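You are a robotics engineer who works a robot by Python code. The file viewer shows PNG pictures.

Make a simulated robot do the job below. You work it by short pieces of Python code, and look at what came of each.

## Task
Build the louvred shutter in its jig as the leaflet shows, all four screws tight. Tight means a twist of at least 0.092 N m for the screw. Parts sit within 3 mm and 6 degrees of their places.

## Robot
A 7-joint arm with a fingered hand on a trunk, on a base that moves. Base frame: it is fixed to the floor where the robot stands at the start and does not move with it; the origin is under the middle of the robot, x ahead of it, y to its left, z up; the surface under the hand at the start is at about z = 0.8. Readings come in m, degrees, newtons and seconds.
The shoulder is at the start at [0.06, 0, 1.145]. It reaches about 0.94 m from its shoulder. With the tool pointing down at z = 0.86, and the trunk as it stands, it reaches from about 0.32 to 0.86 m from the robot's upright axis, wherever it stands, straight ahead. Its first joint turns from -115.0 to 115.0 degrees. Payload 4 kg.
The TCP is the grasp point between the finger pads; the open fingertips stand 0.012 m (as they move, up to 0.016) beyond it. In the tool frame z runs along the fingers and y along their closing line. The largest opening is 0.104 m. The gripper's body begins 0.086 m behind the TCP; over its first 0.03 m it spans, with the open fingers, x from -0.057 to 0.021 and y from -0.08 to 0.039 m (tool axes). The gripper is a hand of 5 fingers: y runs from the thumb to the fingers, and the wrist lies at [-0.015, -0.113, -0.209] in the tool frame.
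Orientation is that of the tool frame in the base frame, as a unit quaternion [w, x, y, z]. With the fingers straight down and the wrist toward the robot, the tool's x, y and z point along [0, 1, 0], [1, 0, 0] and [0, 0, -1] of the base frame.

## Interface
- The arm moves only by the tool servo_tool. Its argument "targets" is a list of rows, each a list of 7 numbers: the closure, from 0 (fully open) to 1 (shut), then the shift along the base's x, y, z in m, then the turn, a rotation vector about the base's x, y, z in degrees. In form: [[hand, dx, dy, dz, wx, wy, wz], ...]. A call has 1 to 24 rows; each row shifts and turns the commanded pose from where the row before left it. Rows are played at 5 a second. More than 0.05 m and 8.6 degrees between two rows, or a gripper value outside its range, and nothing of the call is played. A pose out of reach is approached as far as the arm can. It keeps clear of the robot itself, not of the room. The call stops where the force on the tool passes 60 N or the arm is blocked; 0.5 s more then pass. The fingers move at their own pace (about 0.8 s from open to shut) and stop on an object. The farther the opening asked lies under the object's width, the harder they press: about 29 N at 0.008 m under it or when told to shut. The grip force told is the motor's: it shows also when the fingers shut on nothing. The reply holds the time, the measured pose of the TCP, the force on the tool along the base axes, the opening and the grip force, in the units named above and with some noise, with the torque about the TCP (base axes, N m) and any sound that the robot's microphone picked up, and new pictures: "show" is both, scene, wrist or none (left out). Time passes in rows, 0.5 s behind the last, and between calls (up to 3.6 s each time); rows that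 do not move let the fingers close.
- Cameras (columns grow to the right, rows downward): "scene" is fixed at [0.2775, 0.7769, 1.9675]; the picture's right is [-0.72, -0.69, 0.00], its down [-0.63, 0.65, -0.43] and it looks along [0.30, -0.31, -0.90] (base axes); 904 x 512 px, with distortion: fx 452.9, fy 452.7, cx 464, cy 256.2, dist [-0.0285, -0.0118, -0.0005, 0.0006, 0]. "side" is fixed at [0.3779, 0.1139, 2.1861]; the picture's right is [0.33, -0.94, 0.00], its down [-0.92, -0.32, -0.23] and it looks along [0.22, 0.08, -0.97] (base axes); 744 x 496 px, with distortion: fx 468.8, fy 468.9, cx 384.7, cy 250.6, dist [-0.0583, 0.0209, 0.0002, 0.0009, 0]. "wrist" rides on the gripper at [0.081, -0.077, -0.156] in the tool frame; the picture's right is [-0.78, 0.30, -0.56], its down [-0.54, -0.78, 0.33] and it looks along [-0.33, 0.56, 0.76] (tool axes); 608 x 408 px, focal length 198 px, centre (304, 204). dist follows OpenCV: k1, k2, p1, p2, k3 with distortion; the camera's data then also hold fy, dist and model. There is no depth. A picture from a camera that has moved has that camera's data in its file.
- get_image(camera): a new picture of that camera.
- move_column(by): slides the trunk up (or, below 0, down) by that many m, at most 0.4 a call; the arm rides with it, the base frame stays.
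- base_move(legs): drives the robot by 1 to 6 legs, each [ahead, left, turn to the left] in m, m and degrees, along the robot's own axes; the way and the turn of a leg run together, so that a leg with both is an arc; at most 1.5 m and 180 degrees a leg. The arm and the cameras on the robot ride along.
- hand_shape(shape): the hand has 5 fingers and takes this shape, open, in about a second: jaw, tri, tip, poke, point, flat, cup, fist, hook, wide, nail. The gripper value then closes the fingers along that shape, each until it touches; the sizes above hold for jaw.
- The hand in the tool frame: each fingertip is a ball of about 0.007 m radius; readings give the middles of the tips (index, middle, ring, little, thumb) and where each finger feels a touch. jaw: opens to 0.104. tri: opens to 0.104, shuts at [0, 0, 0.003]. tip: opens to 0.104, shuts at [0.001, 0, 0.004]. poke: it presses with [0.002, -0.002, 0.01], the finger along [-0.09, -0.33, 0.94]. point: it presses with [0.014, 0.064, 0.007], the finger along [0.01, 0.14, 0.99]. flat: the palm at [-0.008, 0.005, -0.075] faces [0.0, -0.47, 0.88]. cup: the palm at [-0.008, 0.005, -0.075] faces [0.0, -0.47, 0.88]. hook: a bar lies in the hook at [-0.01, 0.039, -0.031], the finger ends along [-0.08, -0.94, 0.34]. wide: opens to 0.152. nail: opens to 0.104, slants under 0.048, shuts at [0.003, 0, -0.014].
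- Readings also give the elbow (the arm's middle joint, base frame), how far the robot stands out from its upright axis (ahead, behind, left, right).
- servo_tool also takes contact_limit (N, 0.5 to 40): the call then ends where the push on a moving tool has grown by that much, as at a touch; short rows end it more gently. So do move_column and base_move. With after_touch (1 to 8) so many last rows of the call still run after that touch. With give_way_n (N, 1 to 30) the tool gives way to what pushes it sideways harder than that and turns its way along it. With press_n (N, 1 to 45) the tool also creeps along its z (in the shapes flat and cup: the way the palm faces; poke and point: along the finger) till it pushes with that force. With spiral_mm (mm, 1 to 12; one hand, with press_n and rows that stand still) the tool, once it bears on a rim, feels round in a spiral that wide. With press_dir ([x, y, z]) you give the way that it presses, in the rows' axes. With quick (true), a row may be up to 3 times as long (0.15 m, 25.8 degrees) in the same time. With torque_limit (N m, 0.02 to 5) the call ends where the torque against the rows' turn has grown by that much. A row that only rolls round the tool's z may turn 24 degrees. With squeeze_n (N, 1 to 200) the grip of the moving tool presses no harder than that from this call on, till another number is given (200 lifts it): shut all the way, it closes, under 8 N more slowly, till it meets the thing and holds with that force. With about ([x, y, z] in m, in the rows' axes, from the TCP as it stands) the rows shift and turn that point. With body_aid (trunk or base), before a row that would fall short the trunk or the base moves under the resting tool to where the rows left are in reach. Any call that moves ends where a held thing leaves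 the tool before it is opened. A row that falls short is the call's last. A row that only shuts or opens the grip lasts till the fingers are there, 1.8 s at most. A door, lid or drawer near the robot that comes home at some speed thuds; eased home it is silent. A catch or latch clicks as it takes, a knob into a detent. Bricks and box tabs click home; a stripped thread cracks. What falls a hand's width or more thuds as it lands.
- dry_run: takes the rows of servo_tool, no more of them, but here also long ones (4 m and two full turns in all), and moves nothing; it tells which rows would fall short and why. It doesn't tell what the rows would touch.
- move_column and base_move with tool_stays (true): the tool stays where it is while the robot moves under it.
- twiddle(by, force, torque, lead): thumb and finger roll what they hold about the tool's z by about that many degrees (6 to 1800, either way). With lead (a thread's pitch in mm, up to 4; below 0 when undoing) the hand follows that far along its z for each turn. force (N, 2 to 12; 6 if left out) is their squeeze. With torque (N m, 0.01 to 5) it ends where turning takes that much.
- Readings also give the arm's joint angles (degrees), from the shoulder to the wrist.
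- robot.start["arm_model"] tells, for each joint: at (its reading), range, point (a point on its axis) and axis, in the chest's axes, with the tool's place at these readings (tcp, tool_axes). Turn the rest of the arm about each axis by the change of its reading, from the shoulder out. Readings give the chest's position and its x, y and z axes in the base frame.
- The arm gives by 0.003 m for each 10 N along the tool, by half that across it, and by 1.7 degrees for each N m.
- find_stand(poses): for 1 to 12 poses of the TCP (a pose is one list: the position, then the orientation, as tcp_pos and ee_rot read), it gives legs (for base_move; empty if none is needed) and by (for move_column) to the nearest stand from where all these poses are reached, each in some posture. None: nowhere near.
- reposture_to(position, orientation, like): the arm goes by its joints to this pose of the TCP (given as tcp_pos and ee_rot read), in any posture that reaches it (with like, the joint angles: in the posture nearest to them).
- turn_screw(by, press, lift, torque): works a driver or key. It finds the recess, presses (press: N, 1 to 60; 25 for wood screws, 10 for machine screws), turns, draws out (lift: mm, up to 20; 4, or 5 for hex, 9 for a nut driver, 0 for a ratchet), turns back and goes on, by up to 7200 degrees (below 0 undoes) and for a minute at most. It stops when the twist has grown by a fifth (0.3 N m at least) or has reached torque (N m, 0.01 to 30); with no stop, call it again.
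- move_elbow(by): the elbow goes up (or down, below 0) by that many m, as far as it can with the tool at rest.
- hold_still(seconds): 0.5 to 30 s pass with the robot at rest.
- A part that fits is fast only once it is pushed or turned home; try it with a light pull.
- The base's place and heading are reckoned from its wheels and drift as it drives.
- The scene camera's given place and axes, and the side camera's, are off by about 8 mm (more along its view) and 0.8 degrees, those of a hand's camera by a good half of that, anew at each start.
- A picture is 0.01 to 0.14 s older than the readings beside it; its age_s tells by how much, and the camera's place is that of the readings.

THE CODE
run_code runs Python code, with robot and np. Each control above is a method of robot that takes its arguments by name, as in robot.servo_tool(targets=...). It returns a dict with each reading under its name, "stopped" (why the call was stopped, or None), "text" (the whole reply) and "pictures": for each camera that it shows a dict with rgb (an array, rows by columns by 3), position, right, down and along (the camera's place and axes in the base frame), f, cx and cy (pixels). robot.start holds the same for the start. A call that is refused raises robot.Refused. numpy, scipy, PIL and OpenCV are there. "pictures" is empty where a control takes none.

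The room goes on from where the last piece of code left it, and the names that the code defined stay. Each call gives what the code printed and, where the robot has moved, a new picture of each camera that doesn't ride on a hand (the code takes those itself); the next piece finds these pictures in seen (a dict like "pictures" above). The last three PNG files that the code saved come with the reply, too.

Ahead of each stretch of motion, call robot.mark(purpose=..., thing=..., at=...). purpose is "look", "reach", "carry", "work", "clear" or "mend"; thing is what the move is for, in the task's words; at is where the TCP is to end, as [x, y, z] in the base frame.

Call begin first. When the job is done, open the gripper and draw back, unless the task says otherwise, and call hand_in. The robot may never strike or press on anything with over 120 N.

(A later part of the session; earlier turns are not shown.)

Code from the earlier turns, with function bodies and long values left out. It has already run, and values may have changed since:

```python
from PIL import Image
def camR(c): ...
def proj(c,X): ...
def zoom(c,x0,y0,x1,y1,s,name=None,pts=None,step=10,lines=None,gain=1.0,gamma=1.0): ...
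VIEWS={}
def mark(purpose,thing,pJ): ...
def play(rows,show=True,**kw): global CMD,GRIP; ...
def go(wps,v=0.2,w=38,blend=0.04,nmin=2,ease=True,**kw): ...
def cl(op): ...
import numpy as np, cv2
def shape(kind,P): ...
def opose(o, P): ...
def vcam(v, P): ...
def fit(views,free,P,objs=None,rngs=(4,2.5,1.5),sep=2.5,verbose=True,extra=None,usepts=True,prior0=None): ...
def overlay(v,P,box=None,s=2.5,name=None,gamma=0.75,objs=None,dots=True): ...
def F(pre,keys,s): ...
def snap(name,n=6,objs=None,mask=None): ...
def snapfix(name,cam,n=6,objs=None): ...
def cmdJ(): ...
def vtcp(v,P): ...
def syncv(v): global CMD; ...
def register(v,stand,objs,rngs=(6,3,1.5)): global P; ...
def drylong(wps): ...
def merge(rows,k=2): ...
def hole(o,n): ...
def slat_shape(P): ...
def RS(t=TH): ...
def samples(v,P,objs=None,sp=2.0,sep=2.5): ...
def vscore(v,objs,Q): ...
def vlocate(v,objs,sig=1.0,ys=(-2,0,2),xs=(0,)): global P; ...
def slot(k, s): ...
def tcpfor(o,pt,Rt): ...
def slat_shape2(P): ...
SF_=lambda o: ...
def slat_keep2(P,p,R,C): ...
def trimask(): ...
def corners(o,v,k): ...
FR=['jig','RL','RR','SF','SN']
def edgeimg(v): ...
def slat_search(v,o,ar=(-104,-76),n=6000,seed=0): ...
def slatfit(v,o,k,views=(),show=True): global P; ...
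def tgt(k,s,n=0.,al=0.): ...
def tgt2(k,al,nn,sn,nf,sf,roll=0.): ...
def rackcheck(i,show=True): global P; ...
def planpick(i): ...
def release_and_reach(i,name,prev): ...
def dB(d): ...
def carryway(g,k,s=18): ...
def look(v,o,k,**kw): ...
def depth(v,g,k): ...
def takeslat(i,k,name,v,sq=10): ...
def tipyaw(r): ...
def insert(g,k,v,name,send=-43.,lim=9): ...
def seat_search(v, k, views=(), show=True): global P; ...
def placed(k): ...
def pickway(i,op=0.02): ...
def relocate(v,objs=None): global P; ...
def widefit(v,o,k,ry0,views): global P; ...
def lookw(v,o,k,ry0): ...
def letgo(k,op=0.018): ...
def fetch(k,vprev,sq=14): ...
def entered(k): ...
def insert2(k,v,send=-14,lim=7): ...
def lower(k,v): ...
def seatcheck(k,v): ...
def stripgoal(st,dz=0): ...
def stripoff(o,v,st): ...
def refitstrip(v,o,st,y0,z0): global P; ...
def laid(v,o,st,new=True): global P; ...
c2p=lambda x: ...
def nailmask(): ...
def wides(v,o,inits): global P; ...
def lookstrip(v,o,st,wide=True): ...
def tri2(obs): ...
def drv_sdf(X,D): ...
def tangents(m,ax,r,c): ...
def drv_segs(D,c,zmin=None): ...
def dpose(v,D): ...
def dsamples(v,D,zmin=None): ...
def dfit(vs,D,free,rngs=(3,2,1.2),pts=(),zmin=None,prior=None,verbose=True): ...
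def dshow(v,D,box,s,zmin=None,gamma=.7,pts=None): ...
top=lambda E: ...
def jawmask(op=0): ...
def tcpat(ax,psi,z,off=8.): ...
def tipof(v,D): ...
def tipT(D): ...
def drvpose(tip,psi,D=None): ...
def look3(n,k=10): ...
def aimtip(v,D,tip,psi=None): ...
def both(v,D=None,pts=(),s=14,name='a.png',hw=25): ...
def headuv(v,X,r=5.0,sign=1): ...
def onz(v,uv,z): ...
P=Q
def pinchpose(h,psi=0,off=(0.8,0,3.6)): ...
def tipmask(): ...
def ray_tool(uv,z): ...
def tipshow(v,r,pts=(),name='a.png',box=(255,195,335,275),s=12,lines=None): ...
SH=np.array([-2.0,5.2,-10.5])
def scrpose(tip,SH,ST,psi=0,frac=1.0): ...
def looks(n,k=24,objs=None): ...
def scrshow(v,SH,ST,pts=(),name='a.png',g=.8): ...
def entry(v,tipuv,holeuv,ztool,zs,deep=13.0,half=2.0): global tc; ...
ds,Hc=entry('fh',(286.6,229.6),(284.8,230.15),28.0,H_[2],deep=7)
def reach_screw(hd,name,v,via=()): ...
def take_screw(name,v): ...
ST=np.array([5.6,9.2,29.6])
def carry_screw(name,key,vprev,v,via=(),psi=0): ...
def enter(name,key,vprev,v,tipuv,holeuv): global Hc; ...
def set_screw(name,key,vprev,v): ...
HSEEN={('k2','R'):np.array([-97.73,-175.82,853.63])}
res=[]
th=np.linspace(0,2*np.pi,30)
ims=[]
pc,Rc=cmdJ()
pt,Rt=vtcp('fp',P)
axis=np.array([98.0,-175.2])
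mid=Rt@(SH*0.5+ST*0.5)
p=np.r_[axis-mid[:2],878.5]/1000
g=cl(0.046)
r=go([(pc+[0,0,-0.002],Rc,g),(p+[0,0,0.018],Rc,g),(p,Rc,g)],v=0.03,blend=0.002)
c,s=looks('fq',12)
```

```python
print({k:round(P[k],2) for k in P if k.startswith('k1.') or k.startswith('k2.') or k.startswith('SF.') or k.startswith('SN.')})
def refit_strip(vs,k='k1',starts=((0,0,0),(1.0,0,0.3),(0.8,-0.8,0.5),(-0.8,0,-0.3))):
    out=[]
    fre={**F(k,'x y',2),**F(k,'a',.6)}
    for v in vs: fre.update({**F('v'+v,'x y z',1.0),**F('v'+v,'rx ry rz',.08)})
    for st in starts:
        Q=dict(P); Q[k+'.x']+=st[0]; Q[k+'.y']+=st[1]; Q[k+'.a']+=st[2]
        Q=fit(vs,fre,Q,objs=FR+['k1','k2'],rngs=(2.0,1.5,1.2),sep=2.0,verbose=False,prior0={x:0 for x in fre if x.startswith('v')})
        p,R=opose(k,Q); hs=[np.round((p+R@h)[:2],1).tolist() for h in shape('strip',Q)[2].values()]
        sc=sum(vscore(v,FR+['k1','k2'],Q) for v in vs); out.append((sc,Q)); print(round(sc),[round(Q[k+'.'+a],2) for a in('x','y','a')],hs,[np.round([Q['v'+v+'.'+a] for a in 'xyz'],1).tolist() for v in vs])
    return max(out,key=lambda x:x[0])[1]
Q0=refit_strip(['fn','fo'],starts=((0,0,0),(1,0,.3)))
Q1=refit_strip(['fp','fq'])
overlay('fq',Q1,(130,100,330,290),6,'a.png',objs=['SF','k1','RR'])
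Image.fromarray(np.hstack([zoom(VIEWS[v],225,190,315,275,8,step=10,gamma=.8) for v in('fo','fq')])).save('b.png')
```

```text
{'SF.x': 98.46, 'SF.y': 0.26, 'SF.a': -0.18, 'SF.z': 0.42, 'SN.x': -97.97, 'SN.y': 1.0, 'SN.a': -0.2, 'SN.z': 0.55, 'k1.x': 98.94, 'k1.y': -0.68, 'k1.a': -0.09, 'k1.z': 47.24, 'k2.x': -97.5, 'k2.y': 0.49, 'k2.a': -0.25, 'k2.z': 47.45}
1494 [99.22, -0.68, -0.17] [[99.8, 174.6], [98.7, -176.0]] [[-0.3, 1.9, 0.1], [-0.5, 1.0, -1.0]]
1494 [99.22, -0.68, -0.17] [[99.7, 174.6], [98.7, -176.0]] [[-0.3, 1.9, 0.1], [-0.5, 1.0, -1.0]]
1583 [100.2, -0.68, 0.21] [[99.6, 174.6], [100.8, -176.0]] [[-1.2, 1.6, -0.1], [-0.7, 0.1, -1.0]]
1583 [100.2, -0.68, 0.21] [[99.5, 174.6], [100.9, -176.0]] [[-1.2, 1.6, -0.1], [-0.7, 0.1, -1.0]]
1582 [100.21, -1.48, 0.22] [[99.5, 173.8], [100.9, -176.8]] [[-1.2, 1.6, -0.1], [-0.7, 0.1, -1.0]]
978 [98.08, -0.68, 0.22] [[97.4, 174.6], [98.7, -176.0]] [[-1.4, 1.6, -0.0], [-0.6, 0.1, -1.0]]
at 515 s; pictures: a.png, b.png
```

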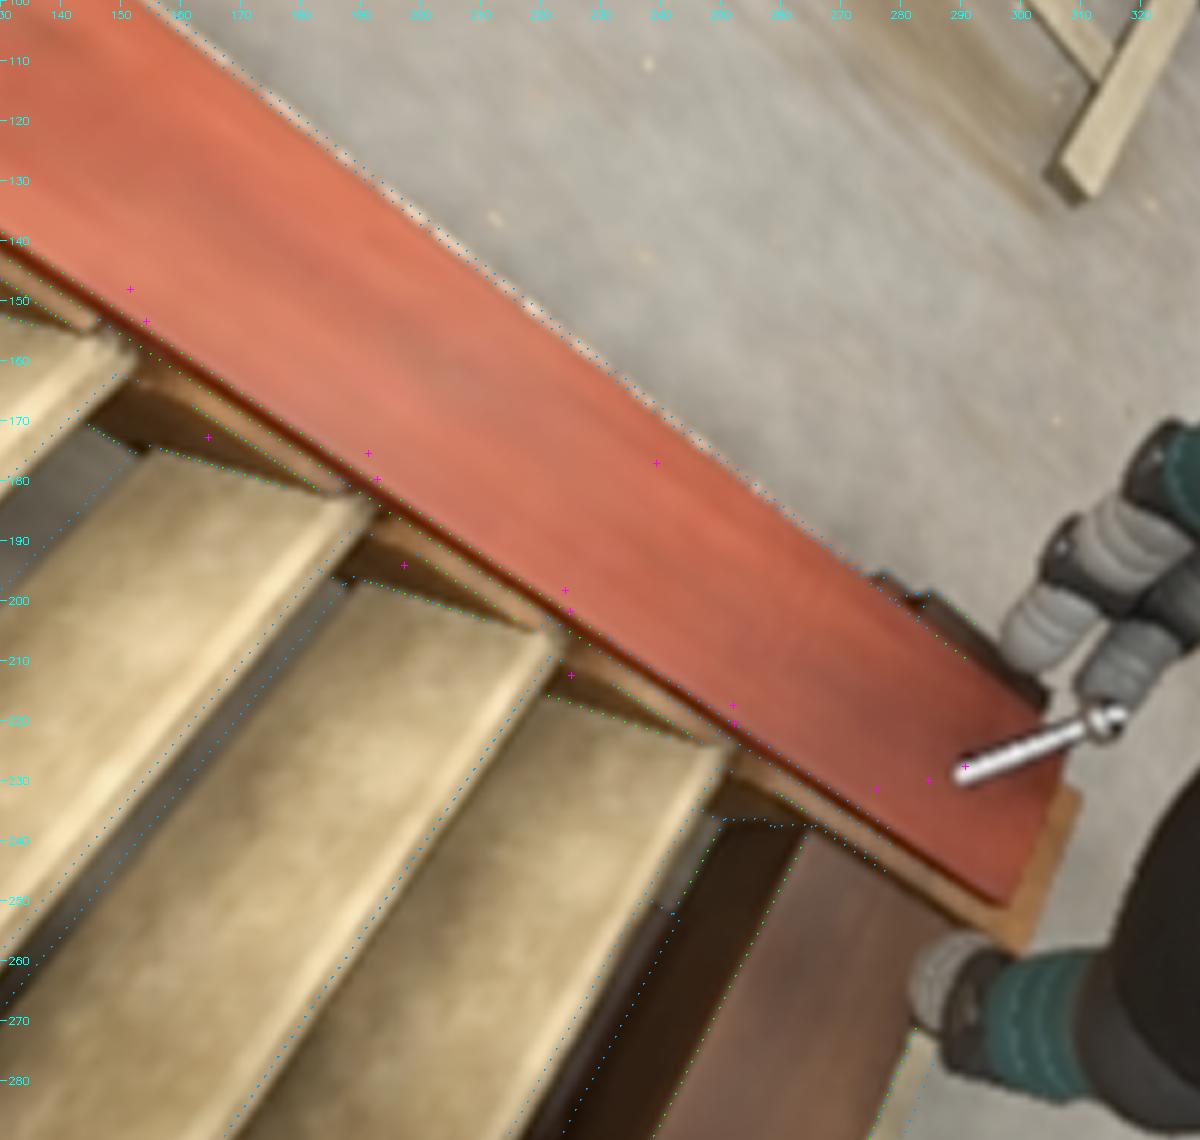

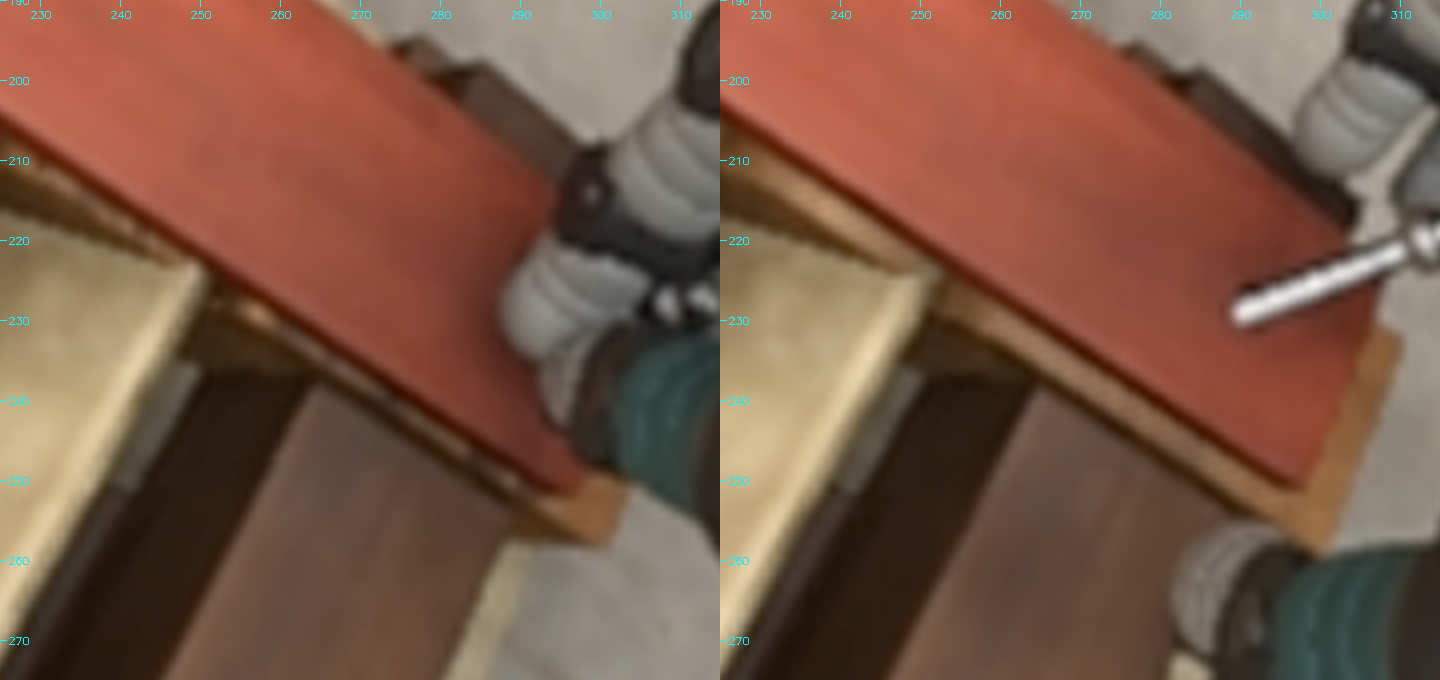

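```python
def mk(polys):
    m=np.zeros((408,608),np.uint8)
    for p in polys: cv2.fillPoly(m,[np.array(p,np.int32)],1)
    return m
body=[(322,172),(350,156),(370,154),(420,175),(480,226),(608,240),(608,408),(425,408),(420,320),(380,268),(330,292),(312,285),(314,240)]
c=snap('fq',30,mask=mk([body,[(295,205),(305,180),(325,170),(340,200),(320,226),(305,222)],[(278,262),(288,252),(314,256),(314,290),(280,285)],[(287,225),(310,216),(312,224),(289,233)]]))
VIEWS['fp']['mask']=mk([body,[(291,215),(303,185),(325,170),(340,200),(318,230),(294,226)],[(283,252),(292,242),(314,247),(314,290),(284,275)],[(273,226),(294,219),(296,226),(275,234)]])
P=Q1
Q1=refit_strip(['fp','fq'],starts=((0,0,0),(0,0.8,0),(0,-0.8,0)))
overlay('fq',Q1,(255,195,325,270),14,'a.png',objs=['SF','k1','RR'])
Q2=fit(['fp','fq'],{'SF.x':1.,'SF.y':1.,'SF.a':.3},Q1,objs=['SF'],rngs=(1.5,1.2),sep=2.0,verbose=False); print([round(Q2['SF.'+a],2) for a in('x','y','a')])
```

```text
1620 [100.21, -2.21, 0.23] [[99.5, 173.1], [100.9, -177.5]] [[-1.2, 1.6, -0.1], [-0.7, 0.1, -1.1]]
1620 [100.21, -2.17, 0.23] [[99.5, 173.1], [100.9, -177.5]] [[-1.2, 1.6, -0.2], [-0.7, 0.1, -1.1]]
1617 [100.21, -2.24, 0.23] [[99.5, 173.1], [100.9, -177.5]] [[-1.2, 1.6, -0.1], [-0.7, 0.1, -1.1]]
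[98.48, 0.13, -0.19]
at 515 s; pictures: a.png
```

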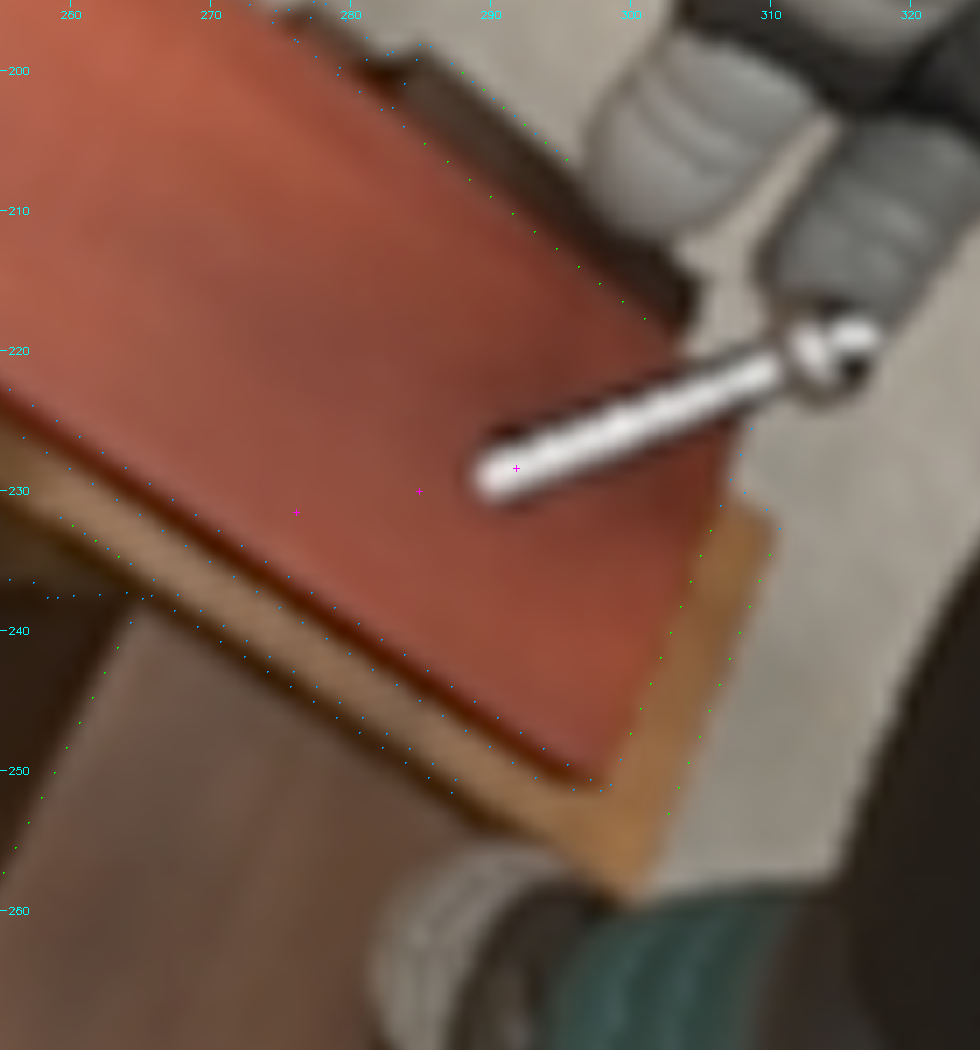

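```python
P['k1.y']=-1.0
mark('mend','second screw',cmdJ()[0])
r=play([[cl(o),0,0,0,0,0,0] for o in(0.036,0.027,0.019,0.012,0.006)]+[[1.0,0,0,0,0,0,0]],squeeze_n=4); print(r['fingertips'],r.get('touch'))
c=snap('fr',16,mask=tipmask()); s=snapfix('frS','scene',4); s['tcpview']='fr'
P=refit_strip(['fr'],starts=((0,0,0),(-1,0,-0.3))); print(vtcp('fr',P)[0]); scrshow('fr',SH,ST)
```

```text
t 518.2 stop None p [0.6316, 0.085, 0.8781] F [0.4, -0.3, 0.7] T [-0.01, 0.0, -0.01] op 0.0003 gf 4.2 q [14.0, 47.7, -7.5, 97.4, -107.0, -6.6, 88.2]
   {'mean force': [-0.08, -0.06, 0.04], "joints allow a turn about the tool's z of": [180.0, -330.0]}
   J [  93.  -175.6  879.2] rot(z,y,x) [  0.55   5.7  -10.49] true-cmd [ 1.2 -0.4  0.7] [0.04 0.14 0.02]
[[0.0085, 0.0031, 0.0036], [-0.0094, 0.0028, 0.0041], [-0.0252, -0.008, -0.0561], [-0.0373, -0.0079, -0.0625], [0.0002, -0.0061, 0.0027]] None
700 [100.21, -1.0, 0.19] [[99.6, 174.3], [100.8, -176.3]] [[-0.5, 0.2, -1.2]]
447 [97.97, -1.01, 0.26] [[97.2, 174.3], [98.8, -176.3]] [[-0.5, 0.1, -1.2]]
[  92.56332148 -175.5038701   878.04609668]
tip [  98.7 -175.5  847.2] uv [286.2 229.7] [532.9 178.9]
at 518 s; pictures: scene, side, a.png
```

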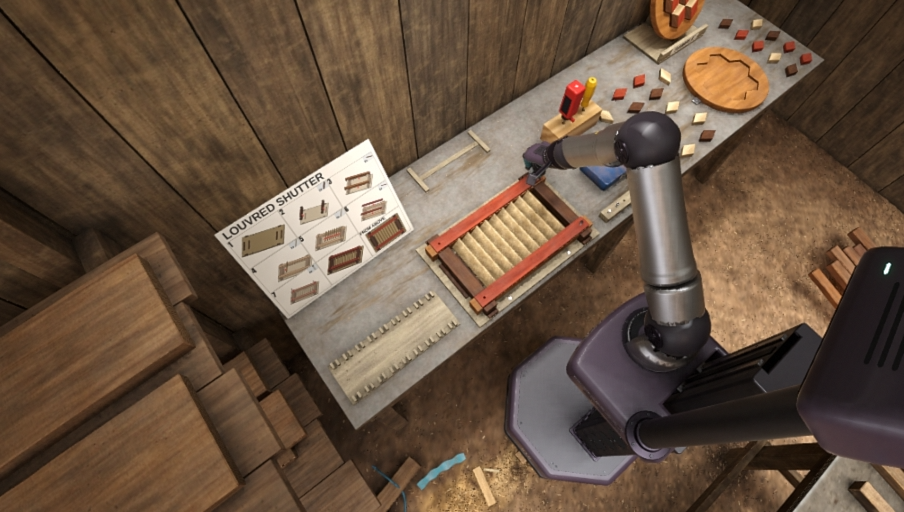

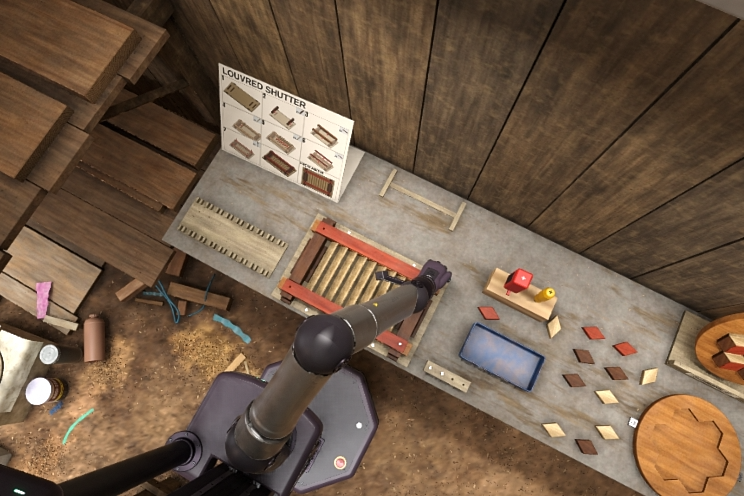

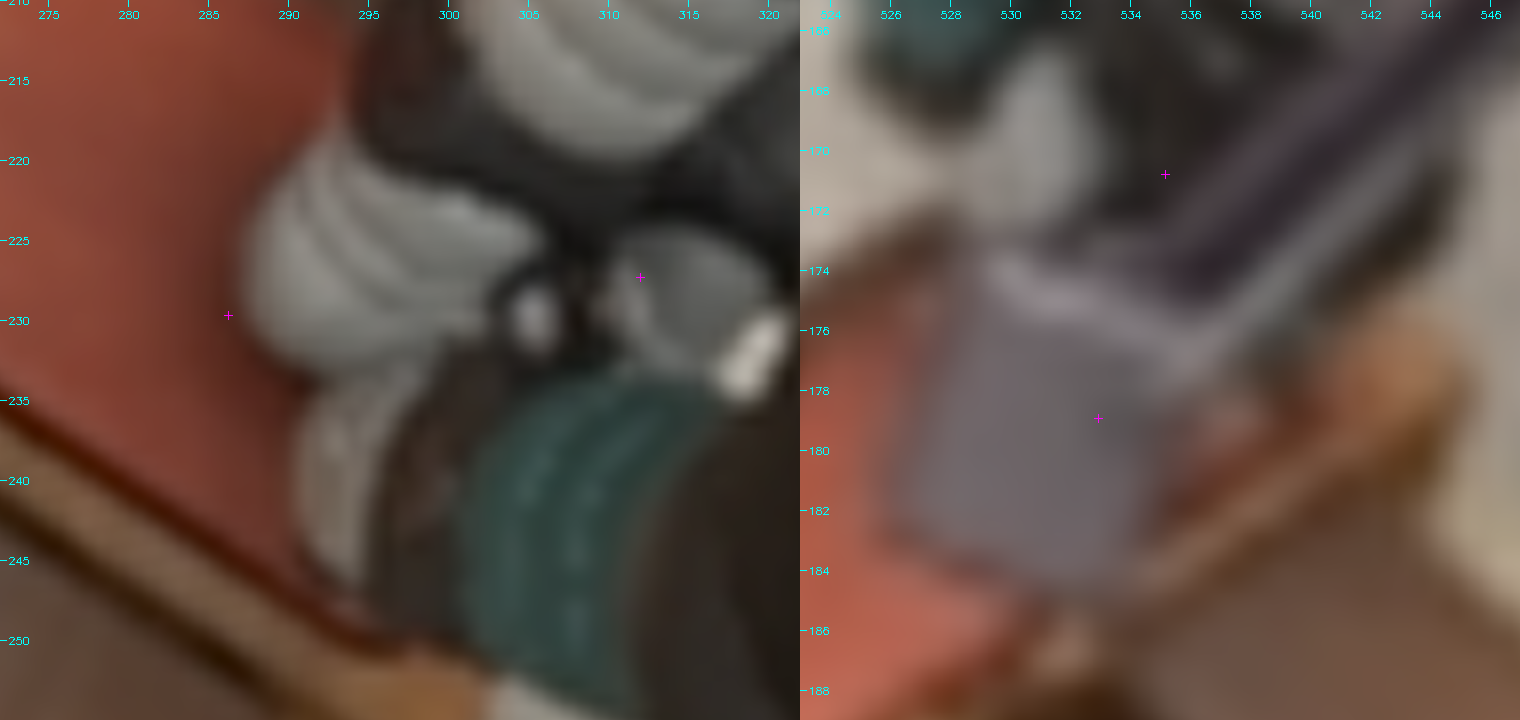

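```python
def drag(d,v,name='second screw'):
    global P
    pc,Rc=cmdJ(); p=pc+np.array(d)/1000; mark('mend',name,p)
    r=go([(p,Rc,1.0)],v=0.008,ease=False); print(r['fingertips'],r.get('touch'))
    c=snap(v,16,mask=tipmask()); s=snapfix(v+'S','scene',2); s['tcpview']=v
    P=refit_strip([v],starts=((0,0,0),(-.7,0,-0.23),(-1.4,0,-0.46))); print(vtcp(v,P)[0]); scrshow(v,SH,ST)
drag((-5.0,2.0,0),'fs')
```

```text
t 519.5 stop None p [0.6268, 0.0871, 0.8777] F [0.0, -0.7, 0.3] T [-0.03, 0.01, 0.02] op 0.0003 gf 3.1 q [15.7, 47.1, -5.0, 98.6, -106.0, -5.0, 86.0]
   {'touch': [None, [-0.0032, 0.0019, 0.0021], None, None, None], "joints allow a turn about the tool's z of": [180.0, -330.0]}
   J [  87.6 -174.7  878.6] rot(z,y,x) [  0.54   5.57 -10.4 ] true-cmd [ 0.9 -1.5  0.1] [0.13 0.01 0.03]
[[0.0091, 0.0025, 0.0045], [-0.0084, 0.0025, 0.0044], [-0.0253, -0.006, -0.061], [-0.0371, -0.0062, -0.0678], [0.0002, -0.0061, 0.0027]] [None, [-0.0032, 0.0019, 0.0021], None, None, None]
649 [99.89, -1.0, 0.18] [[99.3, 174.3], [100.4, -176.3]] [[-0.5, 0.6, -0.8]]
649 [99.89, -1.0, 0.17] [[99.4, 174.3], [100.4, -176.3]] [[-0.5, 0.6, -0.8]]
530 [97.58, -0.99, 0.15] [[97.1, 174.3], [98.0, -176.3]] [[-0.5, 0.5, -0.7]]
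[  87.23450374 -174.09318835  877.85852437]
tip [  93.5 -174.   847. ] uv [286.2 229.7] [533.8 180.4]
at 519 s; pictures: scene, side, a.png
```

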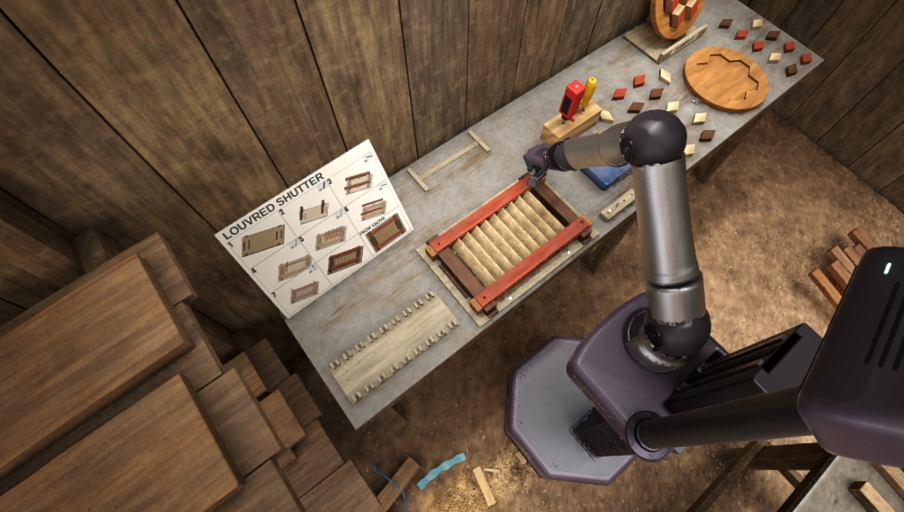

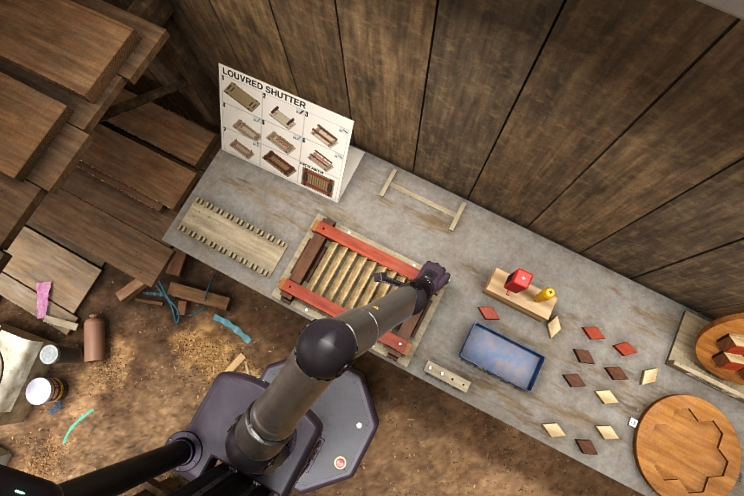

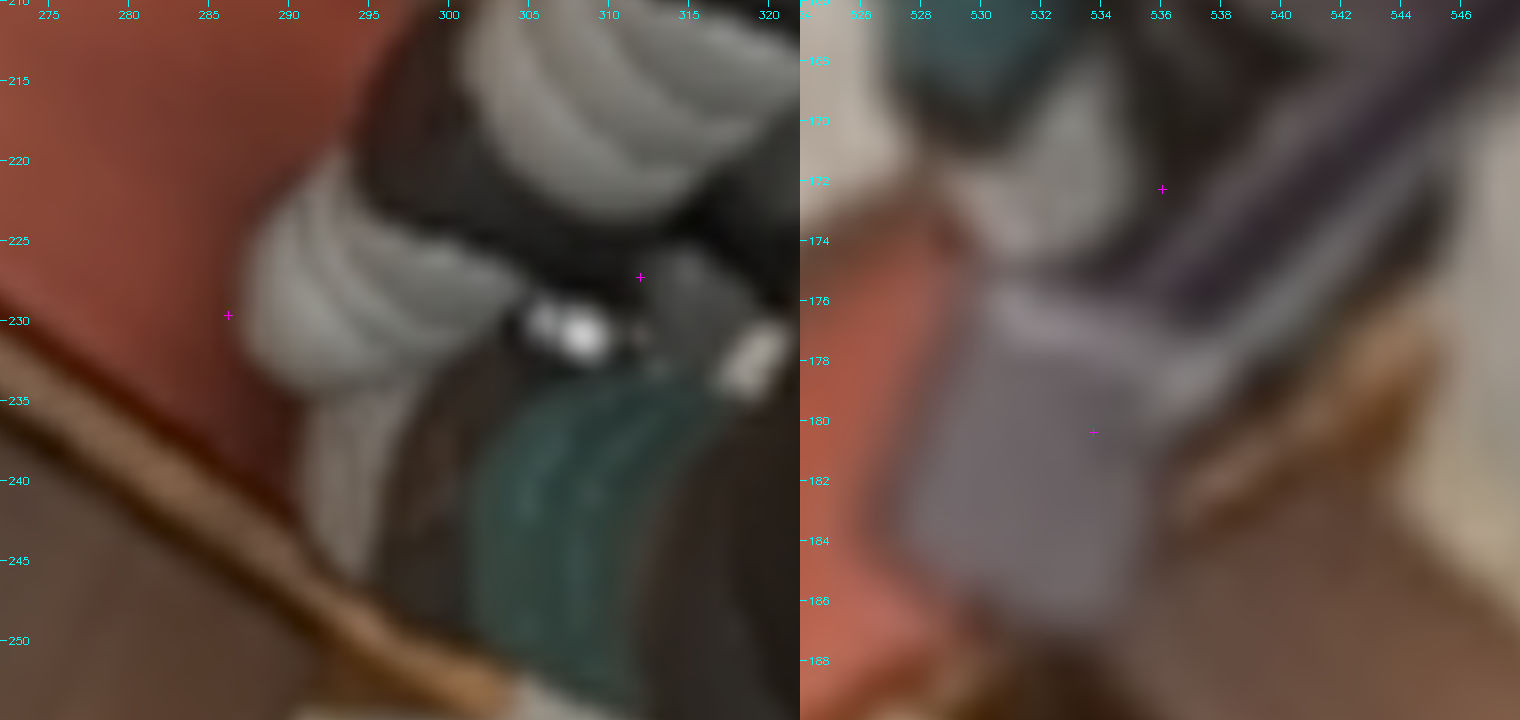

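```python
drag((-2.6,1.2,0),'ft')
```

```text
t 520.5 stop None p [0.6248, 0.0887, 0.8785] F [0.5, -1.1, 0.4] T [0.01, -0.02, -0.01] op 0.0003 gf 2.9 q [16.8, 46.8, -3.5, 99.2, -105.5, -4.0, 84.8]
   {'touch': [None, [-0.004, 0.003, 0.0012], None, None, None], "joints allow a turn about the tool's z of": [180.0, -330.0]}
   J [  85.5 -173.5  878.3] rot(z,y,x) [  0.47   5.56 -10.54] true-cmd [ 1.4 -1.5 -0.2] [-0.02 -0.01 -0.04]
[[0.0081, 0.0012, 0.0039], [-0.0086, 0.0028, 0.0041], [-0.0248, -0.008, -0.0575], [-0.0366, -0.0075, -0.0645], [-0.0011, -0.0066, 0.003]] [None, [-0.004, 0.003, 0.0012], None, None, None]
647 [99.68, -1.0, 0.11] [[99.3, 174.3], [100.0, -176.3]] [[-0.5, 1.4, -0.3]]
648 [99.68, -1.0, 0.11] [[99.3, 174.3], [100.0, -176.3]] [[-0.5, 1.4, -0.3]]
551 [97.4, -1.0, 0.04] [[97.3, 174.3], [97.5, -176.3]] [[-0.6, 1.3, -0.2]]
[  85.05041536 -172.00158107  877.94599683]
tip [  91.3 -172.   847.1] uv [286.2 229.7] [533.7 181.2]
at 520 s; pictures: scene, side, a.png
```

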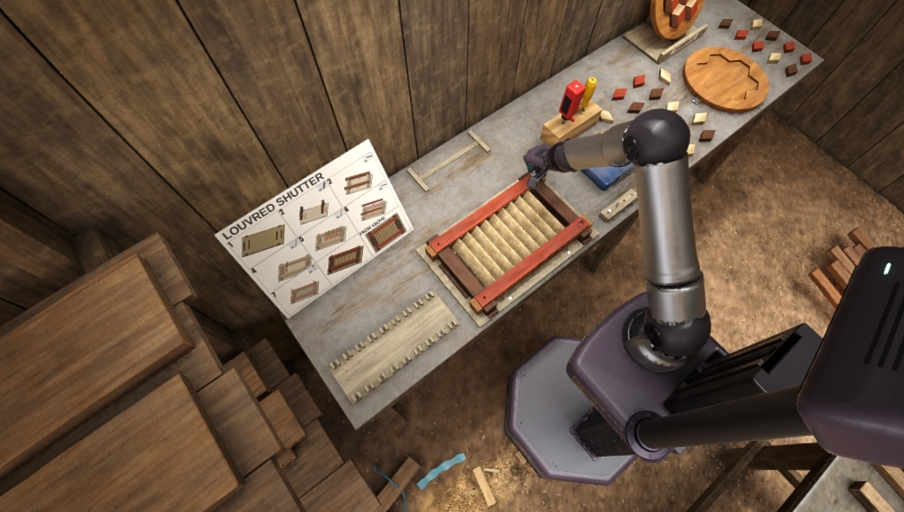

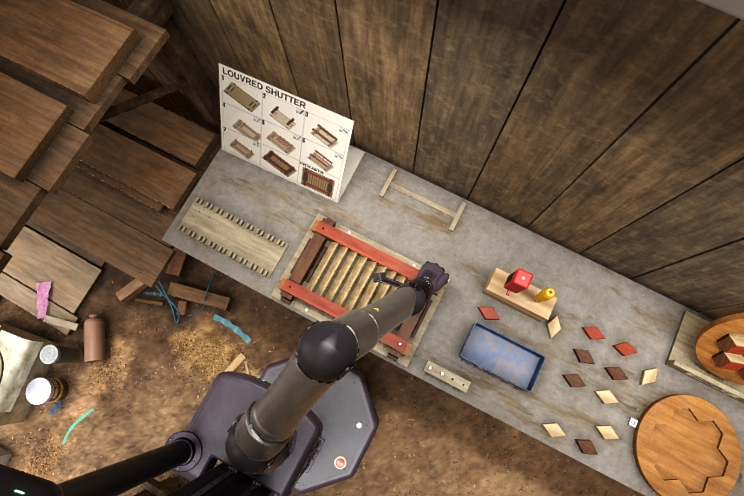

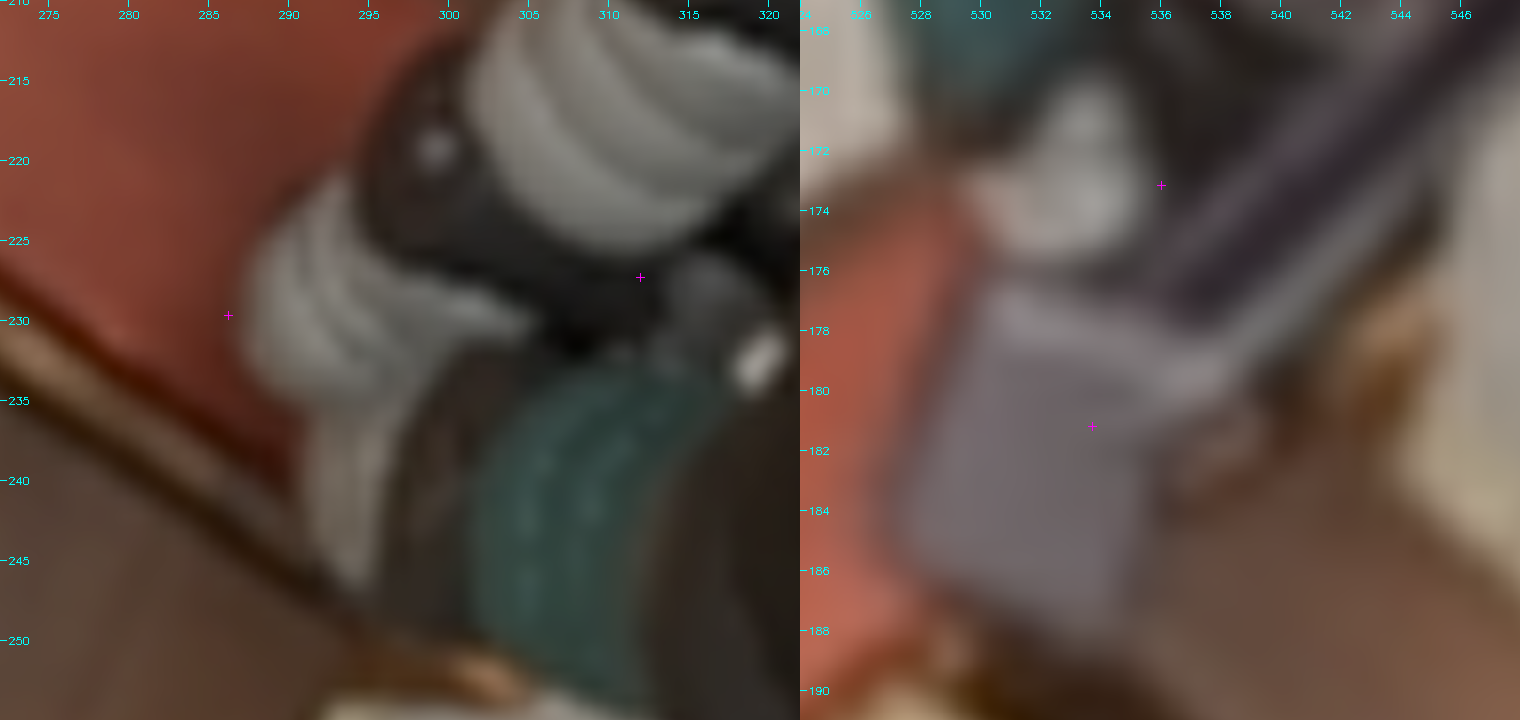

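```python
pc,Rc=cmdJ(); pt,Rt=vtcp('ft',P)
p1=pc+(np.array([95.0,-175.6,877.5])-pt)/1000; p2=p1+[0,0,-0.008]
mark('mend','second screw',p2)
r=go([(p1,Rc,1.0),(p2,Rc,1.0)],v=0.012,ease=False,blend=0.002); print(r['fingertips'],r.get('touch'))
v='fu'; c=snap(v,16,mask=tipmask()); s=snapfix(v+'S','scene',2); s['tcpview']=v
P=refit_strip([v],starts=((0,0,0),(-.7,0,-0.23),(.7,0,.23))); print(vtcp(v,P)[0]); tipshow(v,r,box=(265,190,345,270))
```

```text
t 522.7 stop None p [0.6353, 0.0838, 0.8708] F [0.1, -0.1, 0.3] T [0.01, -0.01, 0.01] op 0.0003 gf 4.0 q [15.6, 48.9, -5.3, 96.7, -105.4, -5.2, 85.6]
   {"joints allow a turn about the tool's z of": [180.0, -330.0]}
   J [  94.1 -177.6  871.5] rot(z,y,x) [  0.39   5.62 -10.51] true-cmd [ 0.  -2.1  1.4] [ 0.01  0.03 -0.13]
[[0.0081, 0.0012, 0.0039], [-0.0086, 0.0028, 0.0041], [-0.0241, -0.0066, -0.0587], [-0.0358, -0.0077, -0.0659], [-0.0009, -0.0059, 0.004]] None
641 [99.76, -0.98, 0.0] [[99.8, 174.3], [99.8, -176.3]] [[0.1, 1.7, -1.7]]
305 [98.53, -1.01, 0.83] [[96.0, 174.3], [101.1, -176.3]] [[-0.3, 0.1, 0.2]]
654 [99.73, -0.99, 0.04] [[99.6, 174.3], [99.9, -176.3]] [[-0.0, 1.7, -1.6]]
[  94.32450143 -175.8622985   869.88457859]
at 523 s; pictures: scene, side, a.png
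```

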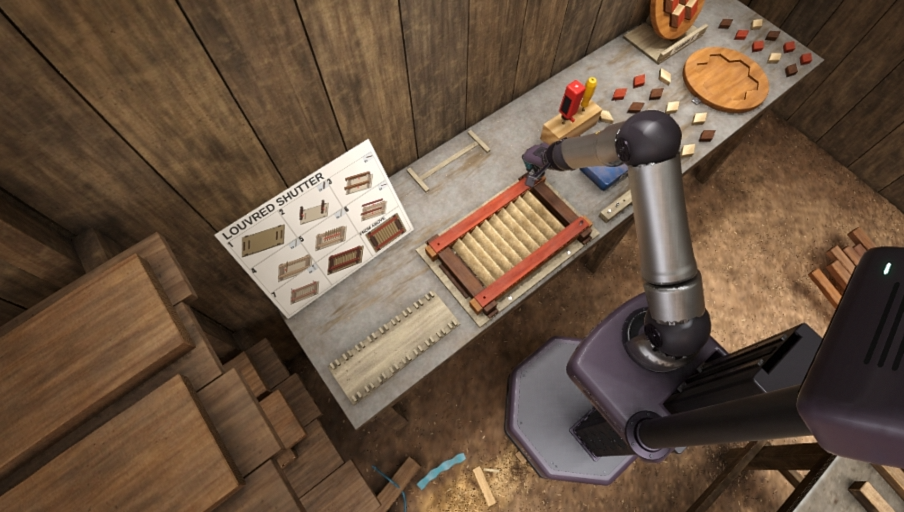

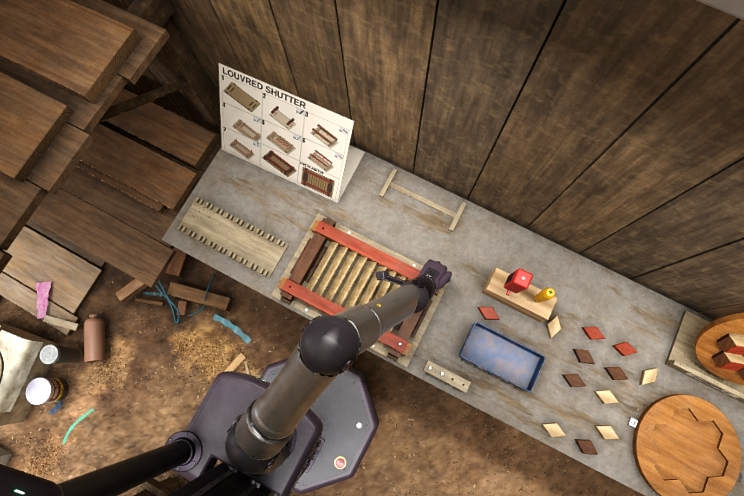

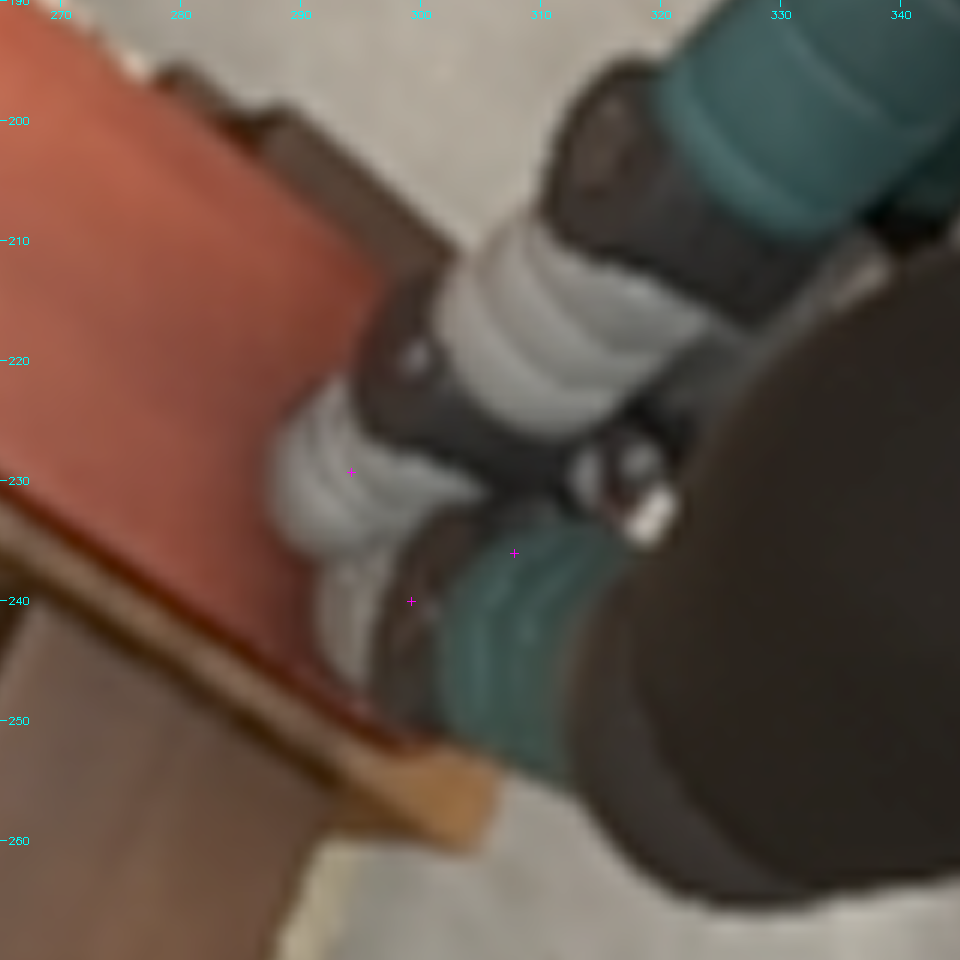

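```python
def drag(d,v,name='second screw',starts=((0,0,0),(-.6,0,-0.2),(-1.2,0,-0.4))):
    global P
    pc,Rc=cmdJ(); p=pc+np.array(d)/1000; mark('mend',name,p)
    r=go([(p,Rc,1.0)],v=0.008,ease=False); print(r['fingertips'],r.get('touch'))
    c=snap(v,16,mask=tipmask())
    P=refit_strip([v],starts=starts); print(vtcp(v,P)[0]); tipshow(v,r,box=(265,190,345,270))
drag((-5.0,2.2,0),'fv')
```

```text
t 524.4 stop None p [0.6299, 0.087, 0.8703] F [-0.3, -0.4, 0.1] T [-0.01, 0.01, -0.03] op 0.0003 gf 4.0 q [17.6, 48.3, -2.4, 97.9, -104.6, -3.4, 83.4]
   {'touch': [[0.0009, 0.0013, -0.0129], None, None, None, None], "joints allow a turn about the tool's z of": [180.0, -330.0]}
   J [  90.7 -175.7  870.6] rot(z,y,x) [  0.51   5.59 -10.57] true-cmd [ 1.6 -2.3  0.6] [-0.04  0.02 -0.01]
[[0.0081, 0.0012, 0.0039], [-0.0082, 0.0026, 0.0043], [-0.0249, -0.0055, -0.0587], [-0.0358, -0.0077, -0.0659], [-0.0009, -0.0059, 0.004]] [[0.0009, 0.0013, -0.0129], None, None, None, None]
629 [99.61, -0.99, 0.07] [[99.4, 174.3], [99.8, -176.3]] [[-1.1, 2.1, -0.3]]
545 [97.36, -0.99, 0.02] [[97.3, 174.3], [97.4, -176.3]] [[-1.1, 2.0, -0.2]]
476 [97.77, -0.99, -0.21] [[98.4, 174.3], [97.1, -176.3]] [[-1.1, 2.0, -0.2]]
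[  89.66015892 -173.33821206  870.23281846]
at 534 s; pictures: scene, side, a.png
```

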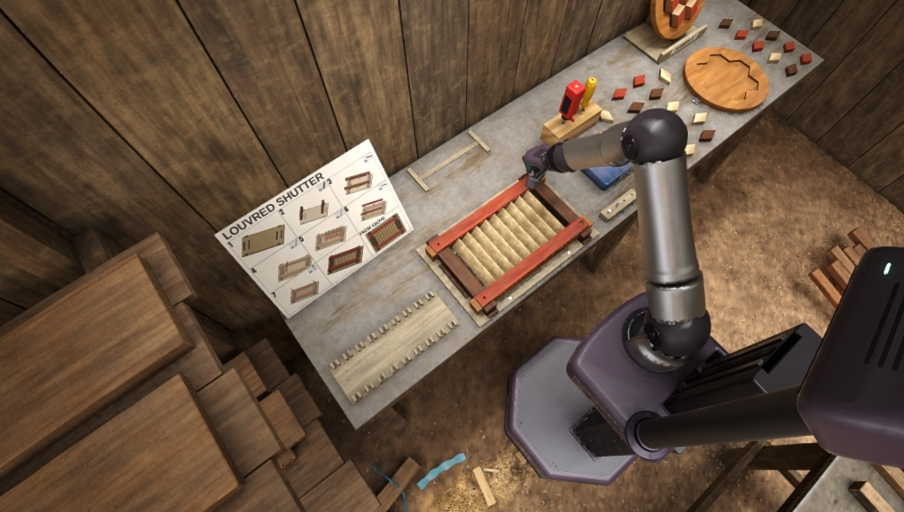

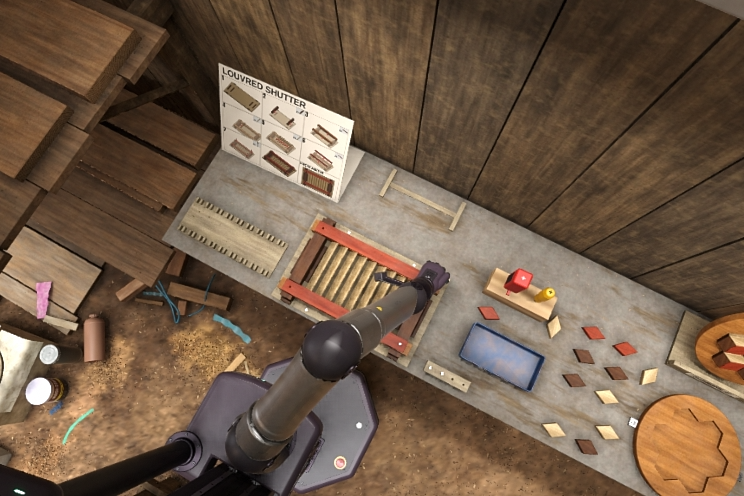

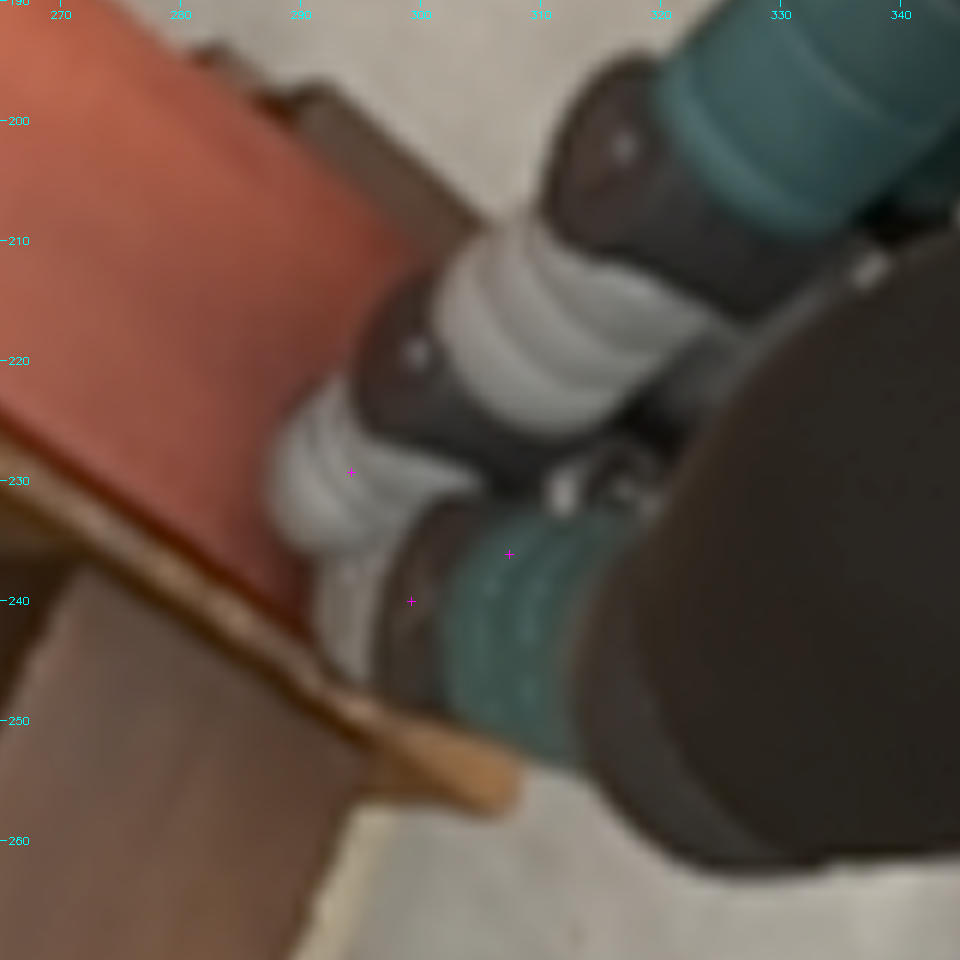

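```python
c=snap('fv',16,mask=tipmask())
for v,uv in(('fq',(315.6,219.7)),('fr',(308.5,229.3)),('fs',(308.5,231.0)),('fu',(317.0,229.0)),('fv',(315.8,230.3))):
    pt,Rt=vtcp(v,P)
    print(v,[ (np.round(onz(v,uv,z),1).tolist()) for z in(882,885,887,889)],np.round(Rt.T@(onz(v,uv,886)-pt),1))
Image.fromarray(np.hstack([zoom(VIEWS[v],296,212,330,246,20,step=5,gamma=.6) for v in('fu','fv')])).save('a.png')
```

```text
fq [[111.4, -181.3, 882.0], [109.6, -179.0, 885.0], [108.4, -177.4, 887.0], [107.1, -175.8, 889.0]] [-4.2 15.8 -8.8]
fr [[98.1, -177.3, 882.0], [96.5, -175.0, 885.0], [95.5, -173.5, 887.0], [94.4, -172.0, 889.0]] [-0.3  2.6 -8.3]
fs [[91.2, -176.5, 882.0], [89.7, -174.2, 885.0], [88.6, -172.7, 887.0], [87.6, -171.2, 889.0]] [-0.9  1.1 -8.3]
fu [[101.4, -180.7, 882.0], [99.7, -178.2, 885.0], [98.6, -176.6, 887.0], [97.5, -174.9, 889.0]] [ -4.5   3.3 -16. ]
fv [[94.9, -177.7, 882.0], [93.3, -175.2, 885.0], [92.2, -173.6, 887.0], [91.1, -172.0, 889.0]] [ -3.9   1.7 -15.5]
at 545 s; pictures: a.png
```

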